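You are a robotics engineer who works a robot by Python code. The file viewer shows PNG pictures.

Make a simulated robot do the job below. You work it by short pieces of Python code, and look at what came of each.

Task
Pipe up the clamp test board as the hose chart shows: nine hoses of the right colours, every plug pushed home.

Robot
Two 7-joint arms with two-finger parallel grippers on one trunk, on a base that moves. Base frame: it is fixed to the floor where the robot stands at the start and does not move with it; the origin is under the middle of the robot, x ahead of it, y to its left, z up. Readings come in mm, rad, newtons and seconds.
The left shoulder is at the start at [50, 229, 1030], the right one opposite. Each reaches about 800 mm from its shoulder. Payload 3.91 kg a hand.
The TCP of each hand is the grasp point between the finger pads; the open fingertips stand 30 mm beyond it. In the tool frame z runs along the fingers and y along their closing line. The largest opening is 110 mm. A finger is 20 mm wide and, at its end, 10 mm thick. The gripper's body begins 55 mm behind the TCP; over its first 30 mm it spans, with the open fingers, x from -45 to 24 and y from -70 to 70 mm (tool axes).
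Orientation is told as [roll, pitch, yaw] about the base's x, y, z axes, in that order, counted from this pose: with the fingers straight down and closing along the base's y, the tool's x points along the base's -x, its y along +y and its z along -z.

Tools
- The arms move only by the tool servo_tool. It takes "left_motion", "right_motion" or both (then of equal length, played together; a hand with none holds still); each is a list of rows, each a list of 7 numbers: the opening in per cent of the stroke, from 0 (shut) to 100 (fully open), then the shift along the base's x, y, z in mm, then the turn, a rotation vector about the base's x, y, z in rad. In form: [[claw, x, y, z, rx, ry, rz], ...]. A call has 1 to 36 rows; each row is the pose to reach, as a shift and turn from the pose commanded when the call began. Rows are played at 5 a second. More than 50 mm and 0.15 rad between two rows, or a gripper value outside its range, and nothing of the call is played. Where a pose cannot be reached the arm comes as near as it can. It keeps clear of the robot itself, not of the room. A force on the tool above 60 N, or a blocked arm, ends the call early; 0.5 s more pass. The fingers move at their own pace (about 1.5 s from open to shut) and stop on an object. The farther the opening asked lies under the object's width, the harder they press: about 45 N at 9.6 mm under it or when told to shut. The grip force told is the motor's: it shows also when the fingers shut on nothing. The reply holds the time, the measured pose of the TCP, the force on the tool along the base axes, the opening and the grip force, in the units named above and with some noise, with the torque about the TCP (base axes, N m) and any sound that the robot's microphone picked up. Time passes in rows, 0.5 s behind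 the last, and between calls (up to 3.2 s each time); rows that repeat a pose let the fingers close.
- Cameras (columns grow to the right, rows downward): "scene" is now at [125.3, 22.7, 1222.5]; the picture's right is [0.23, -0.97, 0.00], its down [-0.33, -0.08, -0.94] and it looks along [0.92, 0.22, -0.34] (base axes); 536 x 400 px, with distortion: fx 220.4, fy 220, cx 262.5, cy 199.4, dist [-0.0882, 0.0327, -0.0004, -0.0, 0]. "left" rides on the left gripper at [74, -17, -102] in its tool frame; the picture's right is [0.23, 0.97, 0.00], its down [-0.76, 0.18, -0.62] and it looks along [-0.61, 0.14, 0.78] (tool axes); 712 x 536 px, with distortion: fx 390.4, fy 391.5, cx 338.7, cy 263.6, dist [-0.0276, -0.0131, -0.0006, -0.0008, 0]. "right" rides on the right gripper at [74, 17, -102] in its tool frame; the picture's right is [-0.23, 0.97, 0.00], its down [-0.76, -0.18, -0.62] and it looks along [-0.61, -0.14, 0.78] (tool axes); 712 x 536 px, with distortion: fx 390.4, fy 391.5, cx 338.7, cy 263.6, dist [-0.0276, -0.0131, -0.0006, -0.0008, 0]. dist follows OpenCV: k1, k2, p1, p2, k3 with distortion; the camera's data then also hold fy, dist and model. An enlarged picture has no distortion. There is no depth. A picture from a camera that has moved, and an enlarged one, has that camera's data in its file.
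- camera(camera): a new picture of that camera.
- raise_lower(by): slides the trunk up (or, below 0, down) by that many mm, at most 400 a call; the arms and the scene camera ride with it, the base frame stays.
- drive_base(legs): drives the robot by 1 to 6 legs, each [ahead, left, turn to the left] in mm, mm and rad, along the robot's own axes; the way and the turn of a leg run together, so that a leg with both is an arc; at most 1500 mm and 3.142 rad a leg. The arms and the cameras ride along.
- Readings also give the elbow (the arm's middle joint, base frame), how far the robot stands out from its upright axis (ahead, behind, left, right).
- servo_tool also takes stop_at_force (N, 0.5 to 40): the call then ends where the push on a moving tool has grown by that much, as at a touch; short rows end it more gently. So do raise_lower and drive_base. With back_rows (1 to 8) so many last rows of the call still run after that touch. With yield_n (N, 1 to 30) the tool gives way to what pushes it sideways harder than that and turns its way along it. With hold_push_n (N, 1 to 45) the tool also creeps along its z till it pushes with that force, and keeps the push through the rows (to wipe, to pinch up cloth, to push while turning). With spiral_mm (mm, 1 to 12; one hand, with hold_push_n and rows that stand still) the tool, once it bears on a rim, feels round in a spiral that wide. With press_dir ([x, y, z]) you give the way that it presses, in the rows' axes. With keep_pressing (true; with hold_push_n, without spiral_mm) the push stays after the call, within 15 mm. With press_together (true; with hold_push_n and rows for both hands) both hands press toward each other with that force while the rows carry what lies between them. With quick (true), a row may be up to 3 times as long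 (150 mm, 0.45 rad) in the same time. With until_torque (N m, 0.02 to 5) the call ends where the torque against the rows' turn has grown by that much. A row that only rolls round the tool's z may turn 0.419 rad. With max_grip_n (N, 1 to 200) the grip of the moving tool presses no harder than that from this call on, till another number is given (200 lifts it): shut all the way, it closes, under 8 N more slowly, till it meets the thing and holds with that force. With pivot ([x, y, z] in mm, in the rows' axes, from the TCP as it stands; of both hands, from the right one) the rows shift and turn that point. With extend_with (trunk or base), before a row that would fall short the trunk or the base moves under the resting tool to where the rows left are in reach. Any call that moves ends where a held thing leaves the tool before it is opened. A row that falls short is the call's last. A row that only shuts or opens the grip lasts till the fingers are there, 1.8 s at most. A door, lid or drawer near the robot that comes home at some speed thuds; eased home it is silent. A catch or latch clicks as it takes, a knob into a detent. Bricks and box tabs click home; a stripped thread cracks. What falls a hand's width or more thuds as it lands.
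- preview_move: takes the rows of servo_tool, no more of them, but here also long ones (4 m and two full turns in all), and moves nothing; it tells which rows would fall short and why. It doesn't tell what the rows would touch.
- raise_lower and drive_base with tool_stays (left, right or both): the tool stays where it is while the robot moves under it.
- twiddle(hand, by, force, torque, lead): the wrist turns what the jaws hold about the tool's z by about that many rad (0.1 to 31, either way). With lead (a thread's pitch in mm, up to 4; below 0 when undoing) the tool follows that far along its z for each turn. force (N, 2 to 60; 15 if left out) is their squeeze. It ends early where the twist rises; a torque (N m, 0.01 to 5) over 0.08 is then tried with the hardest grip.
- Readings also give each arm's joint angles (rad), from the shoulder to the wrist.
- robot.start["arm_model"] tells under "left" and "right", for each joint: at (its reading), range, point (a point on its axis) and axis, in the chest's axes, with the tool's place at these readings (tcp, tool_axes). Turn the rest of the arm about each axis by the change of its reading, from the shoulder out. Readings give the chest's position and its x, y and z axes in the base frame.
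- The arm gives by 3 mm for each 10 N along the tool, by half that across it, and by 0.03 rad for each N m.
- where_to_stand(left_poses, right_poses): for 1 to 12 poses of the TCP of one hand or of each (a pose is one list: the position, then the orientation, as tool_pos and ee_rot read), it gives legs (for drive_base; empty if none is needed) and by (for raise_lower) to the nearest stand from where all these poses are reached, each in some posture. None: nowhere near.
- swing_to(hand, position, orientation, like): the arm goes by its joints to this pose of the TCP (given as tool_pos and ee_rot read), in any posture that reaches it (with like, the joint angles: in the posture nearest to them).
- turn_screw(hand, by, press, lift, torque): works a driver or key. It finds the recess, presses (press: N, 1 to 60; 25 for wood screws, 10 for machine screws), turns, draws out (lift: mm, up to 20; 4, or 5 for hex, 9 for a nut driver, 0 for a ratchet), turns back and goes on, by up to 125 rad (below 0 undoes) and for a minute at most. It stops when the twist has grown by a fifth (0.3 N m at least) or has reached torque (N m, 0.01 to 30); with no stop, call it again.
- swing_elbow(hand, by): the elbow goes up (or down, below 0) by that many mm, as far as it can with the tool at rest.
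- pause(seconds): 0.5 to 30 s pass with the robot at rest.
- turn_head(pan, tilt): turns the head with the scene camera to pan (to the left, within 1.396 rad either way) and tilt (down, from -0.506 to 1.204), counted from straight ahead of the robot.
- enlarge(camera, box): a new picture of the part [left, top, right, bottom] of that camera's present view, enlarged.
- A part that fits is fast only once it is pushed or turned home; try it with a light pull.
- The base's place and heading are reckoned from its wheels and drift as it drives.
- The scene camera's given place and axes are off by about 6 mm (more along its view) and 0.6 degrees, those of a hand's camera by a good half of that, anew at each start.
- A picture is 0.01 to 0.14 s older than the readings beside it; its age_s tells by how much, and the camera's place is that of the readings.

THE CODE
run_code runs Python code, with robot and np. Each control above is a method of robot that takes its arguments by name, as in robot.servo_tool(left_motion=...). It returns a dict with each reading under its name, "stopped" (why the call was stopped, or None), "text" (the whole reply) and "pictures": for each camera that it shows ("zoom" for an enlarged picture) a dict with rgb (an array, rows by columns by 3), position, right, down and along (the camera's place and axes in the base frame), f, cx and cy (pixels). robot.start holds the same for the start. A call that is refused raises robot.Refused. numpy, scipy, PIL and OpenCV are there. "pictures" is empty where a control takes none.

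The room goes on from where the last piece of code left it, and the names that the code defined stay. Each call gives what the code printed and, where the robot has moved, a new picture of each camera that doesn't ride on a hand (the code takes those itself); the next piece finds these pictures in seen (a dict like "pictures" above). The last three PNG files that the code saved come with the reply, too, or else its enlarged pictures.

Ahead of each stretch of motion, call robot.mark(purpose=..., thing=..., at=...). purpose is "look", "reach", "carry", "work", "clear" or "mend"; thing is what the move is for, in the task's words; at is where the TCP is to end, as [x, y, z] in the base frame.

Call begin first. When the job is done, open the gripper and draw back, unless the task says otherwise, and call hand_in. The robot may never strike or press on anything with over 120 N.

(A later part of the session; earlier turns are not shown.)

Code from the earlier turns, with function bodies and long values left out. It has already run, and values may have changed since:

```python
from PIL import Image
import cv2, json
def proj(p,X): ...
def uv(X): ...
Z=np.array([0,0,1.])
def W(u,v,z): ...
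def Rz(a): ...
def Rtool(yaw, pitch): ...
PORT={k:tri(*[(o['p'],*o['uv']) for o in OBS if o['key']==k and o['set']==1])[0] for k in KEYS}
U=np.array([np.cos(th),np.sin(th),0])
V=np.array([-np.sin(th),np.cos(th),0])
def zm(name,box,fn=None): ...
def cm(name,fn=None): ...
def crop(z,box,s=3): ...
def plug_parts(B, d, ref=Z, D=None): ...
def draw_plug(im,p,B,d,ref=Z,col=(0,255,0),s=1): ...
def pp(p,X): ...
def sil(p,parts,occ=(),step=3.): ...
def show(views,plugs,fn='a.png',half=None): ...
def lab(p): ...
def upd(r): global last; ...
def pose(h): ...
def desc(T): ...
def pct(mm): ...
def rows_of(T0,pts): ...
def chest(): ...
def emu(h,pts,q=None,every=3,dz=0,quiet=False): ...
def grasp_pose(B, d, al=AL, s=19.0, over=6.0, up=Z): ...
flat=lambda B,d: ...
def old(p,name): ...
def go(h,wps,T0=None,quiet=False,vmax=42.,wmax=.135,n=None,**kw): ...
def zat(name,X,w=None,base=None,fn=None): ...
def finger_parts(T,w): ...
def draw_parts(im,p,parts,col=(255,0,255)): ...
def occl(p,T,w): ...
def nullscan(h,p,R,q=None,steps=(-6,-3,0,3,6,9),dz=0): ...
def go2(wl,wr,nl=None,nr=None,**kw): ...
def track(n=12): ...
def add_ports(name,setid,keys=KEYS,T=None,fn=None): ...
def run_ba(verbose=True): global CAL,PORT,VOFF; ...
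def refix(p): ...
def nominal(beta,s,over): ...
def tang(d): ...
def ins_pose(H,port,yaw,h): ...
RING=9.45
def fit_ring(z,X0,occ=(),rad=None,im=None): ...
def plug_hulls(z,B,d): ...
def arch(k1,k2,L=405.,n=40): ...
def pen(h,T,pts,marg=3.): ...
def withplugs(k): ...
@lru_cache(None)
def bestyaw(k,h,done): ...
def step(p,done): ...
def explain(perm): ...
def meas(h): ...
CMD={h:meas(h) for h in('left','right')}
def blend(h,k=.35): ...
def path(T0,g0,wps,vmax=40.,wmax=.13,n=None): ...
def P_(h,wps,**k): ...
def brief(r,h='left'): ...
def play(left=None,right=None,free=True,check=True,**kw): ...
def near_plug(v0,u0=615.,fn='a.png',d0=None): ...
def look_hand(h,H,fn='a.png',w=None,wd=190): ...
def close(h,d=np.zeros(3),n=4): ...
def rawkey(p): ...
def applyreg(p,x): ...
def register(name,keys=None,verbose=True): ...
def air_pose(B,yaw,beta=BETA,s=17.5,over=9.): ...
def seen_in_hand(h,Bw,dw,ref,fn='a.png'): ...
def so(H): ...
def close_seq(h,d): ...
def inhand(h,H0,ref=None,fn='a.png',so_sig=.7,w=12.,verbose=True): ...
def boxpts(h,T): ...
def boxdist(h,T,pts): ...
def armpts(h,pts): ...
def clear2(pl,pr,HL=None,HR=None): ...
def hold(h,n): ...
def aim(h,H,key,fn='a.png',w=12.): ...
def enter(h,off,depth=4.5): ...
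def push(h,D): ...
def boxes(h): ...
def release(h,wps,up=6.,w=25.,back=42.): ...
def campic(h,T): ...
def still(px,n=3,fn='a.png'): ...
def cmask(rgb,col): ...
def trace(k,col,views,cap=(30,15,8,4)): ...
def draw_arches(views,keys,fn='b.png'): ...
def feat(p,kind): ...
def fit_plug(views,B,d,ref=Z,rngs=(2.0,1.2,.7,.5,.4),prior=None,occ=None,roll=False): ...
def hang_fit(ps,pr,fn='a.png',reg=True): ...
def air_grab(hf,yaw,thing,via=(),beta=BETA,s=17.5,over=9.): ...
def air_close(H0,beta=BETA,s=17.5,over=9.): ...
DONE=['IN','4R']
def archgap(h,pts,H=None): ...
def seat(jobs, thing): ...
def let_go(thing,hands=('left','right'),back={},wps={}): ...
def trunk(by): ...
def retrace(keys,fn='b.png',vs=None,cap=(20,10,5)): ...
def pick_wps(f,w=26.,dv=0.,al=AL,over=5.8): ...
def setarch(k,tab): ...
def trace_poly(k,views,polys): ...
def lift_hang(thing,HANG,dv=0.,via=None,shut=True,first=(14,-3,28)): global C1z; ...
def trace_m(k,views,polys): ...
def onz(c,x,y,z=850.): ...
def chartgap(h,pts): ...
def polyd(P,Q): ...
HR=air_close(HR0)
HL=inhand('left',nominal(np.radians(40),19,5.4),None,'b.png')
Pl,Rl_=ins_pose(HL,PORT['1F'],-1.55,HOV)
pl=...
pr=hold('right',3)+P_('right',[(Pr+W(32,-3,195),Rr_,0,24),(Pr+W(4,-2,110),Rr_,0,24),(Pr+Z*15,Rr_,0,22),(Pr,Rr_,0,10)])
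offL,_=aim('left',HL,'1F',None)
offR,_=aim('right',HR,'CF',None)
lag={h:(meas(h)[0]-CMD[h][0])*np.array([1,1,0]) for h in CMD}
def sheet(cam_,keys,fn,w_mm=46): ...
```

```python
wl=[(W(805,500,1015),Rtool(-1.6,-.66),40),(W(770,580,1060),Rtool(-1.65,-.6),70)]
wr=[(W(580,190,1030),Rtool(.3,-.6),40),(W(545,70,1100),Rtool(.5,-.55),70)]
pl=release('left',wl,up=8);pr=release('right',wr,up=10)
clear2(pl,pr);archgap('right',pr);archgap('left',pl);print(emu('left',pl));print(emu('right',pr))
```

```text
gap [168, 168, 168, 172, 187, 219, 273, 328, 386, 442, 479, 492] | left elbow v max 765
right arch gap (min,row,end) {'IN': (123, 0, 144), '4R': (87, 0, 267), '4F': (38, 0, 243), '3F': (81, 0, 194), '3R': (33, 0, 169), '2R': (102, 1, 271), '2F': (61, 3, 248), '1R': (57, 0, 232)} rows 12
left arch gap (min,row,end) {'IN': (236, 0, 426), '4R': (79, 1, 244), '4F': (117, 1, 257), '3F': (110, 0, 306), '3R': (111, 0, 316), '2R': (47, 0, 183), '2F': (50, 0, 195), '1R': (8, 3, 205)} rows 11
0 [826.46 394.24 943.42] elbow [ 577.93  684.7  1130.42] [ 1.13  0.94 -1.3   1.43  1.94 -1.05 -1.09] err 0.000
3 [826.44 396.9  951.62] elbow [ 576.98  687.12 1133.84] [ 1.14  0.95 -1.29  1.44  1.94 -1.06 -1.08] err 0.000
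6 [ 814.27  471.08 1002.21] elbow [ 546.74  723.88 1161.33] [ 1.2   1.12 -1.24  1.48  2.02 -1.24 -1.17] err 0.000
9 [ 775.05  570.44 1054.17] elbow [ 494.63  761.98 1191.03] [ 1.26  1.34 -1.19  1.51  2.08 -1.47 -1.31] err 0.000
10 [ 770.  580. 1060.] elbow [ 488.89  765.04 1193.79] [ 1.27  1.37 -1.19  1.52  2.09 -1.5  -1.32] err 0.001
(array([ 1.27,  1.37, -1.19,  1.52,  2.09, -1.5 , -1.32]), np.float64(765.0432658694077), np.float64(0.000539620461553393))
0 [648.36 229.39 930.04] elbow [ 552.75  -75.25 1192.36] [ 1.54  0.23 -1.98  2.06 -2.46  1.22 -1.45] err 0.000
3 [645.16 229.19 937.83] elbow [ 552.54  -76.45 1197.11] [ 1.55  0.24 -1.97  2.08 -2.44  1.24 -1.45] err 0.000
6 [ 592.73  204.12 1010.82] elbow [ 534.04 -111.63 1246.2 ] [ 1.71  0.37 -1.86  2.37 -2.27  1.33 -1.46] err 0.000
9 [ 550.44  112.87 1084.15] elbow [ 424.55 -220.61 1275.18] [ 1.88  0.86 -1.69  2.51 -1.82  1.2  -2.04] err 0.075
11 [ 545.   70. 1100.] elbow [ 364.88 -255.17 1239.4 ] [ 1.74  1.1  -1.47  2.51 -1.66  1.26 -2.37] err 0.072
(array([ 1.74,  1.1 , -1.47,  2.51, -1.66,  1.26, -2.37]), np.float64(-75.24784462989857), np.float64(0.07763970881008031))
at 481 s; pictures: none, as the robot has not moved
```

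```python
wl=[(W(835,475,1020),Rtool(-1.38,-.55),40),(W(845,525,1075),Rtool(-1.15,-.45),70)]
wr=[(W(610,205,1040),Rtool(.3,-.6),40),(W(612,95,1160),Rtool(.5,-.55),70)]
pl=release('left',wl,up=8);pr=release('right',wr,up=10)
clear2(pl,pr);archgap('right',pr);archgap('left',pl);print(emu('left',pl,every=2));print(emu('right',pr,every=2));chartgap('left',pl)
```

```text
gap [168, 168, 168, 173, 188, 213, 250, 284, 314, 342, 371, 391, 400] | left elbow v max 731
right arch gap (min,row,end) {'IN': (109, 11, 111), '4R': (87, 0, 211), '4F': (38, 0, 193), '3F': (81, 0, 154), '3R': (33, 0, 156), '2R': (102, 1, 225), '2F': (61, 1, 214), '1R': (57, 0, 188)} rows 13
left arch gap (min,row,end) {'IN': (236, 0, 366), '4R': (79, 1, 207), '4F': (117, 1, 228), '3F': (110, 0, 249), '3R': (111, 0, 257), '2R': (47, 0, 166), '2F': (50, 0, 193), '1R': (9, 1, 149)} rows 10
0 [826.46 394.24 943.42] elbow [ 577.93  684.7  1130.42] [ 1.13  0.94 -1.3   1.43  1.94 -1.05 -1.09] err 0.000
2 [826.46 394.24 945.82] elbow [ 577.95  685.06 1131.34] [ 1.13  0.94 -1.3   1.43  1.94 -1.05 -1.09] err 0.000
4 [825.89 407.98 964.13] elbow [ 572.7   693.9  1139.68] [ 1.15  0.98 -1.28  1.45  1.96 -1.09 -1.08] err 0.000
6 [ 833.66  468.08 1014.02] elbow [ 555.56  718.35 1171.57] [ 1.28  1.1  -1.29  1.5   1.88 -1.21 -0.89] err 0.000
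8 [ 843.41  517.67 1065.61] elbow [ 544.93  729.87 1195.03] [ 1.42  1.16 -1.29  1.5   1.79 -1.34 -0.67] err 0.000
9 [ 845.  525. 1075.] elbow [ 544.11  730.72 1198.58] [ 1.44  1.16 -1.29  1.5   1.77 -1.37 -0.63] err 0.001
(array([ 1.44,  1.16, -1.29,  1.5 ,  1.77, -1.37, -0.63]), np.float64(730.7247599213182), np.float64(0.0008590821186045432))
0 [648.36 229.39 930.04] elbow [ 552.75  -75.25 1192.36] [ 1.54  0.23 -1.98  2.06 -2.46  1.22 -1.45] err 0.000
2 [648.36 229.39 933.04] elbow [ 552.73  -75.62 1194.33] [ 1.54  0.24 -1.98  2.07 -2.45  1.23 -1.45] err 0.000
4 [634.32 227.54 948.23] elbow [ 551.7   -79.08 1202.88] [ 1.57  0.25 -1.96  2.13 -2.43  1.27 -1.43] err 0.000
6 [ 613.45  214.78 1009.55] elbow [ 539.14 -102.2  1245.25] [ 1.7   0.33 -1.85  2.28 -2.26  1.3  -1.49] err 0.000
8 [ 610.05  183.79 1078.69] elbow [ 499.66 -148.57 1289.9 ] [ 1.87  0.52 -1.73  2.35 -1.98  1.23 -1.74] err 0.000
10 [ 610.91  128.97 1136.26] elbow [ 435.62 -203.78 1304.7 ] [ 1.99  0.78 -1.65  2.34 -1.67  1.19 -2.14] err 0.000
12 [ 612.   95. 1160.] elbow [ 402.01 -226.17 1300.04] [ 2.02  0.9  -1.61  2.31 -1.53  1.21 -2.37] err 0.000
(array([ 2.02,  0.9 , -1.61,  2.31, -1.53,  1.21, -2.37]), np.float64(-75.24784462989857), np.float64(0.00029314604519090027))
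chart gap [72, 73, 73, 75, 88, 96, 100, None, None, None]
at 481 s; pictures: none, as the robot has not moved
```

```python
wl=[(W(838,470,1018),Rtool(-1.3,-.52),40),(W(850,515,1070),Rtool(-1.0,-.4),70)]
print(emu('left',release('left',wl,up=8),quiet=True))
let_go('red hose, valve 1 front to clamp C front',wps={'left':wl,'right':wr})
DONE.append('1F')
sheet('scene',list(PORT),'a.png');sheet('right',list(PORT),'b.png');zm('scene',[205,45,450,325],'c.png')
```

```text
(array([ 1.46,  1.13, -1.32,  1.53,  1.68, -1.36, -0.42]), np.float64(724.7382516011246), np.float64(0.0008711644724711879))
left unload 9.270856974936805
right unload 9.89911076116357
t=484.4 left: [ 850.09  515.25 1070.1 ] F=[-0.72  0.61 -0.2 ] w=70.4 g=0.0 elbow=[ 554.21  727.96 1195.4 ] q=[ 1.46  1.14 -1.3   1.54  1.68 -1.36 -0.41]
    off command [0.91 0.73 1.26]
t=484.4 right: [ 612.53   94.29 1161.1 ] F=[-0.03  0.41  0.1 ] w=69.6 g=0.0 elbow=[ 407.42 -227.71 1293.9 ] q=[ 1.99  0.92 -1.57  2.31 -1.53  1.23 -2.37]
    off command [-0.11 -0.52  0.52]
at 484 s; pictures: scene, a.png, b.png, c.png
```

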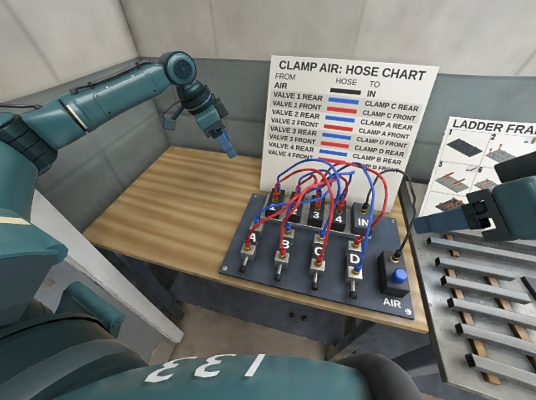

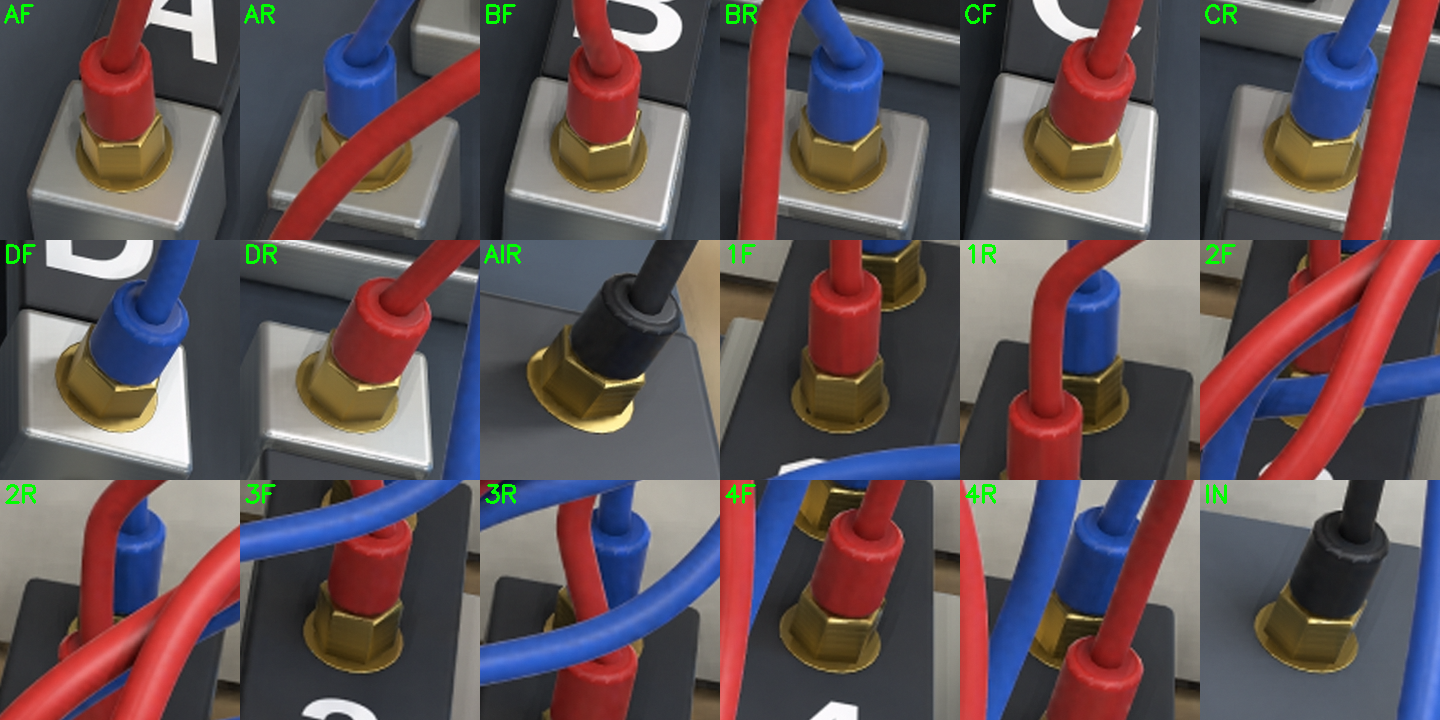

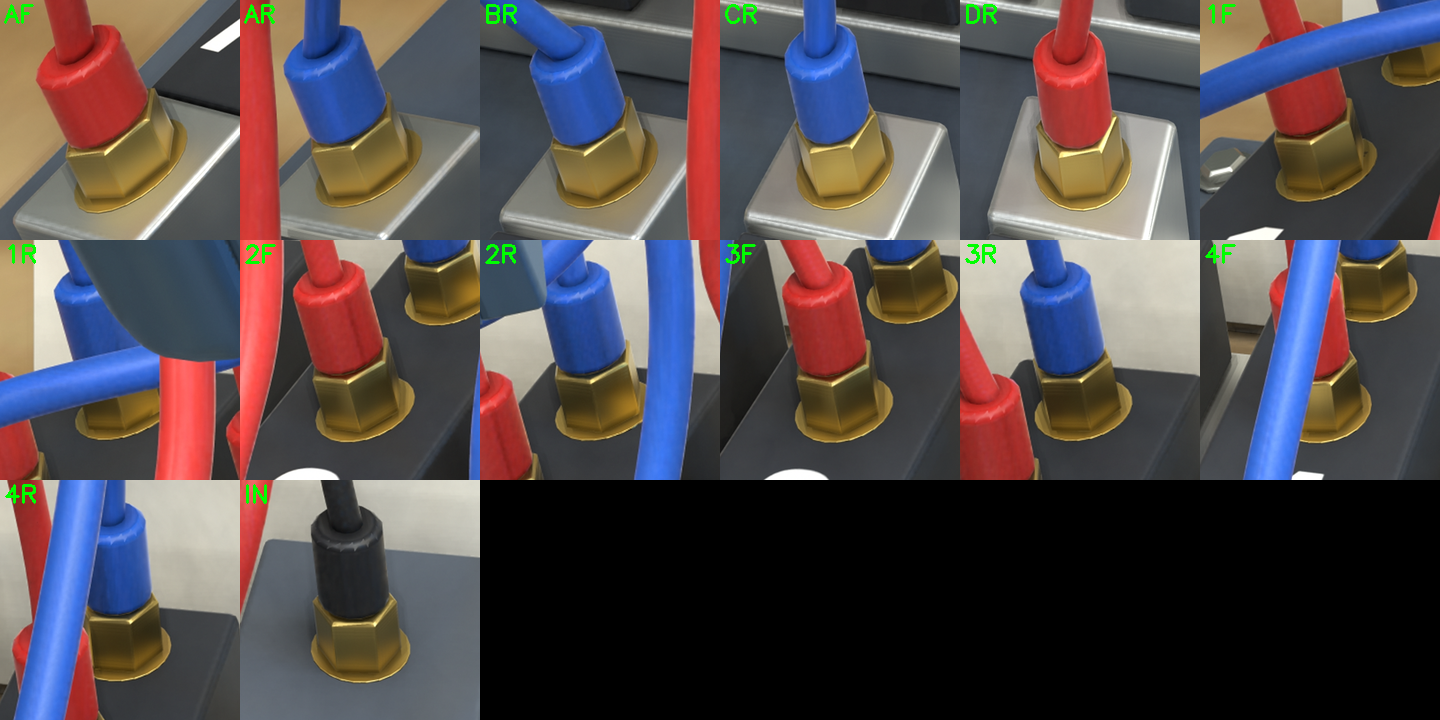

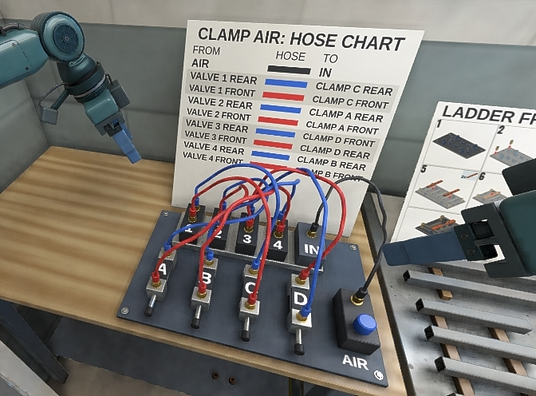

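```python
for k,col in (('AF','red'),('BF','red'),('CF','red'),('BR','blue'),('DR','red'),('DF','blue'),('1F','red'),('4F','red'),('3F','red')):
    COL=col;z=zat('scene',PORT[k]+Z*12,45)
    X,e,n=fit_ring(z,PORT[k],plug_hulls(z,PORT[k],Z))
    fs=[fit_plug([z],X+Z*.3,Z,Rz(np.radians(ro))@U,roll=True,rngs=(1.5,1,.7,.5),prior=lambda B,d,X=X:np.r_[np.repeat((B-X)[:2]/.05,6),np.repeat(d[:2]/.003,6)]) for ro in (0,20,40)]
    f=min(fs,key=lambda f:f[3]);print(k,'hex base over ring %.2f'%(f[0]-X)[2],'%.3f'%f[3])
zm('scene',[255,50,445,190],'a.png');sheet('left',list(PORT),'b.png')
```

```text
AF hex base over ring 0.45 0.238
BF hex base over ring 0.52 0.215
CF hex base over ring 1.66 0.187
BR hex base over ring 0.21 0.186
DR hex base over ring 0.52 0.281
DF hex base over ring 0.93 0.203
1F hex base over ring -1.15 0.217
4F hex base over ring -1.98 0.245
3F hex base over ring -2.69 0.242
at 484 s; pictures: a.png, b.png
```

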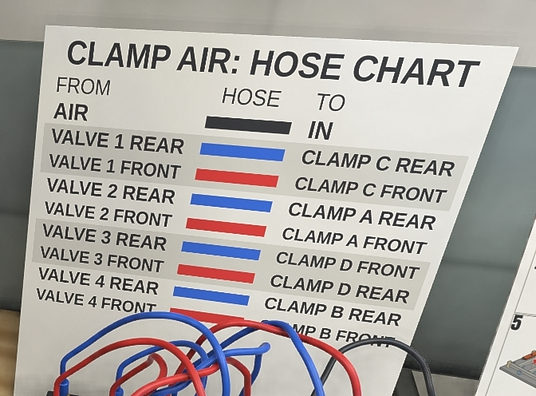

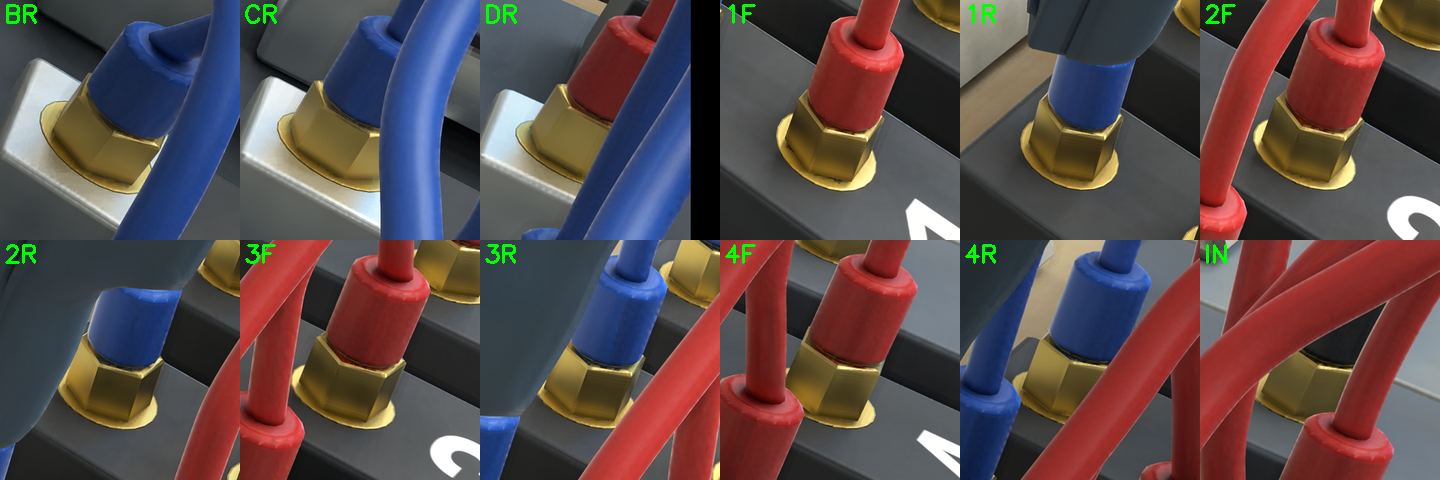

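```python
ims=[];COL='red'
for k in ('AF','BF','CF','DF','CR','AIR'):
    z=zat('scene',PORT[k]+Z*12,45)
    X,e,n=fit_ring(z,PORT[k],plug_hulls(z,PORT[k],Z))
    im=z['rgb'].copy();draw_plug(im,z,X+Z*.3,Z,U);t=np.arange(48)*np.pi/24
    cv2.polylines(im,[(pp(z,X+RING*(np.outer(np.cos(t),U)+np.outer(np.sin(t),V)))*16).astype(np.int32)],True,(255,0,255),1,cv2.LINE_AA,4)
    p=pp(z,(PORT[k]+Z*11)[None])[0];s=22*z['f']/((X-z['position'])@z['along'])
    im=np.array(Image.fromarray(im).crop((int(p[0]-s),int(p[1]-s),int(p[0]+s),int(p[1]+s))).resize((440,440),Image.LANCZOS));cv2.putText(im,k,(4,22),0,.8,(0,255,0),2);ims.append(im);print(k,uv(X-PORT[k]),e,n)
Image.fromarray(np.vstack([np.hstack(ims[:3]),np.hstack(ims[3:])])).save('a.png')
```

```text
AF [ 2.98  1.2  -4.77] 0.04780753363761091 67
BF [ 2.46  0.12 -4.34] 0.03945360247321071 81
CF [ 2.64 -0.65 -4.56] 0.0035126515079890713 76
DF [ 1.9  -1.14 -3.51] 0.005841701745977785 68
CR [ 6.58 -1.13 -9.08] 0.00471338669940824 67
AIR [-6.55  4.11  8.69] 0.04775515661633405 65
at 484 s; pictures: a.png
```

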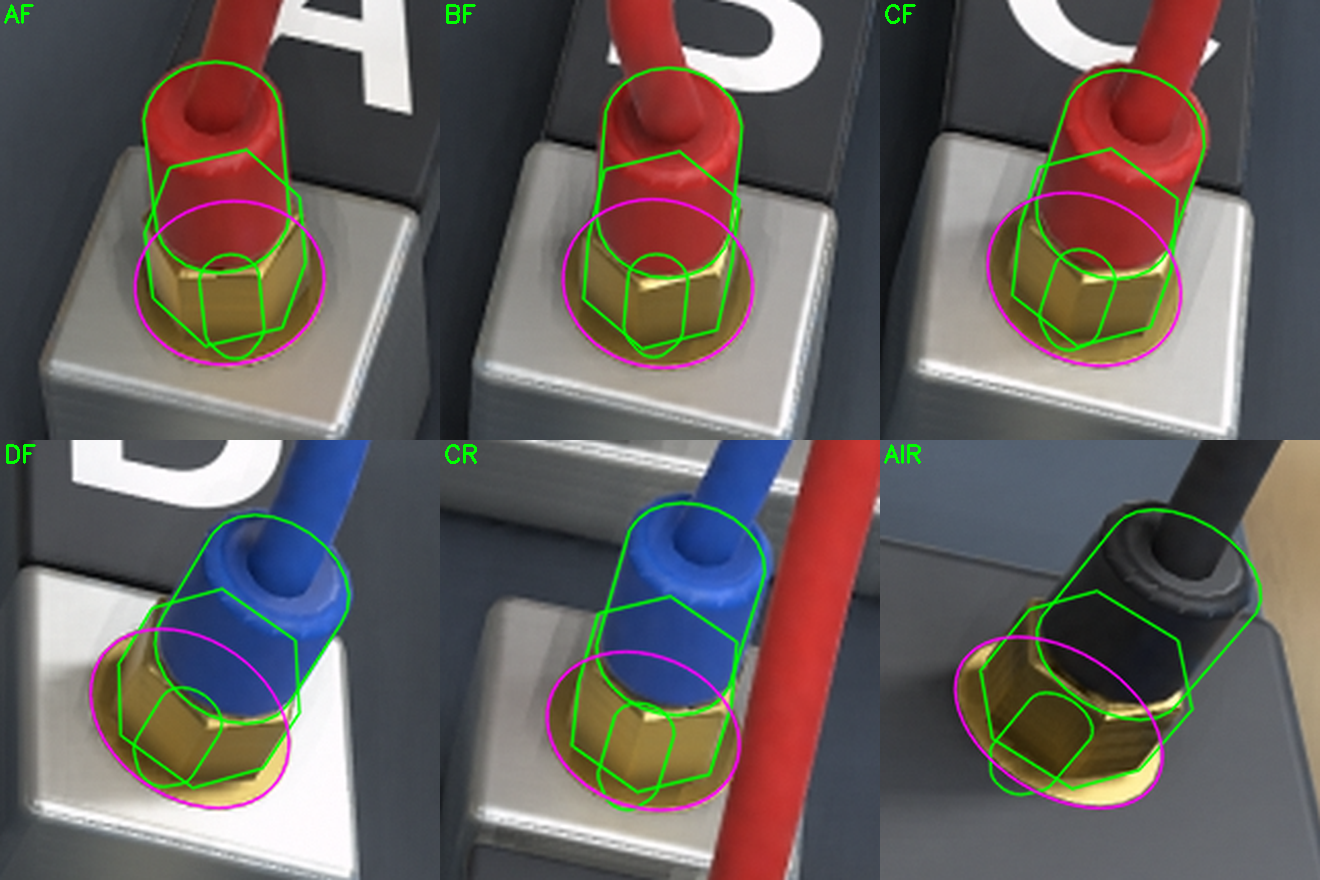

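Request:
hand_in()

```text
Handed in.
```

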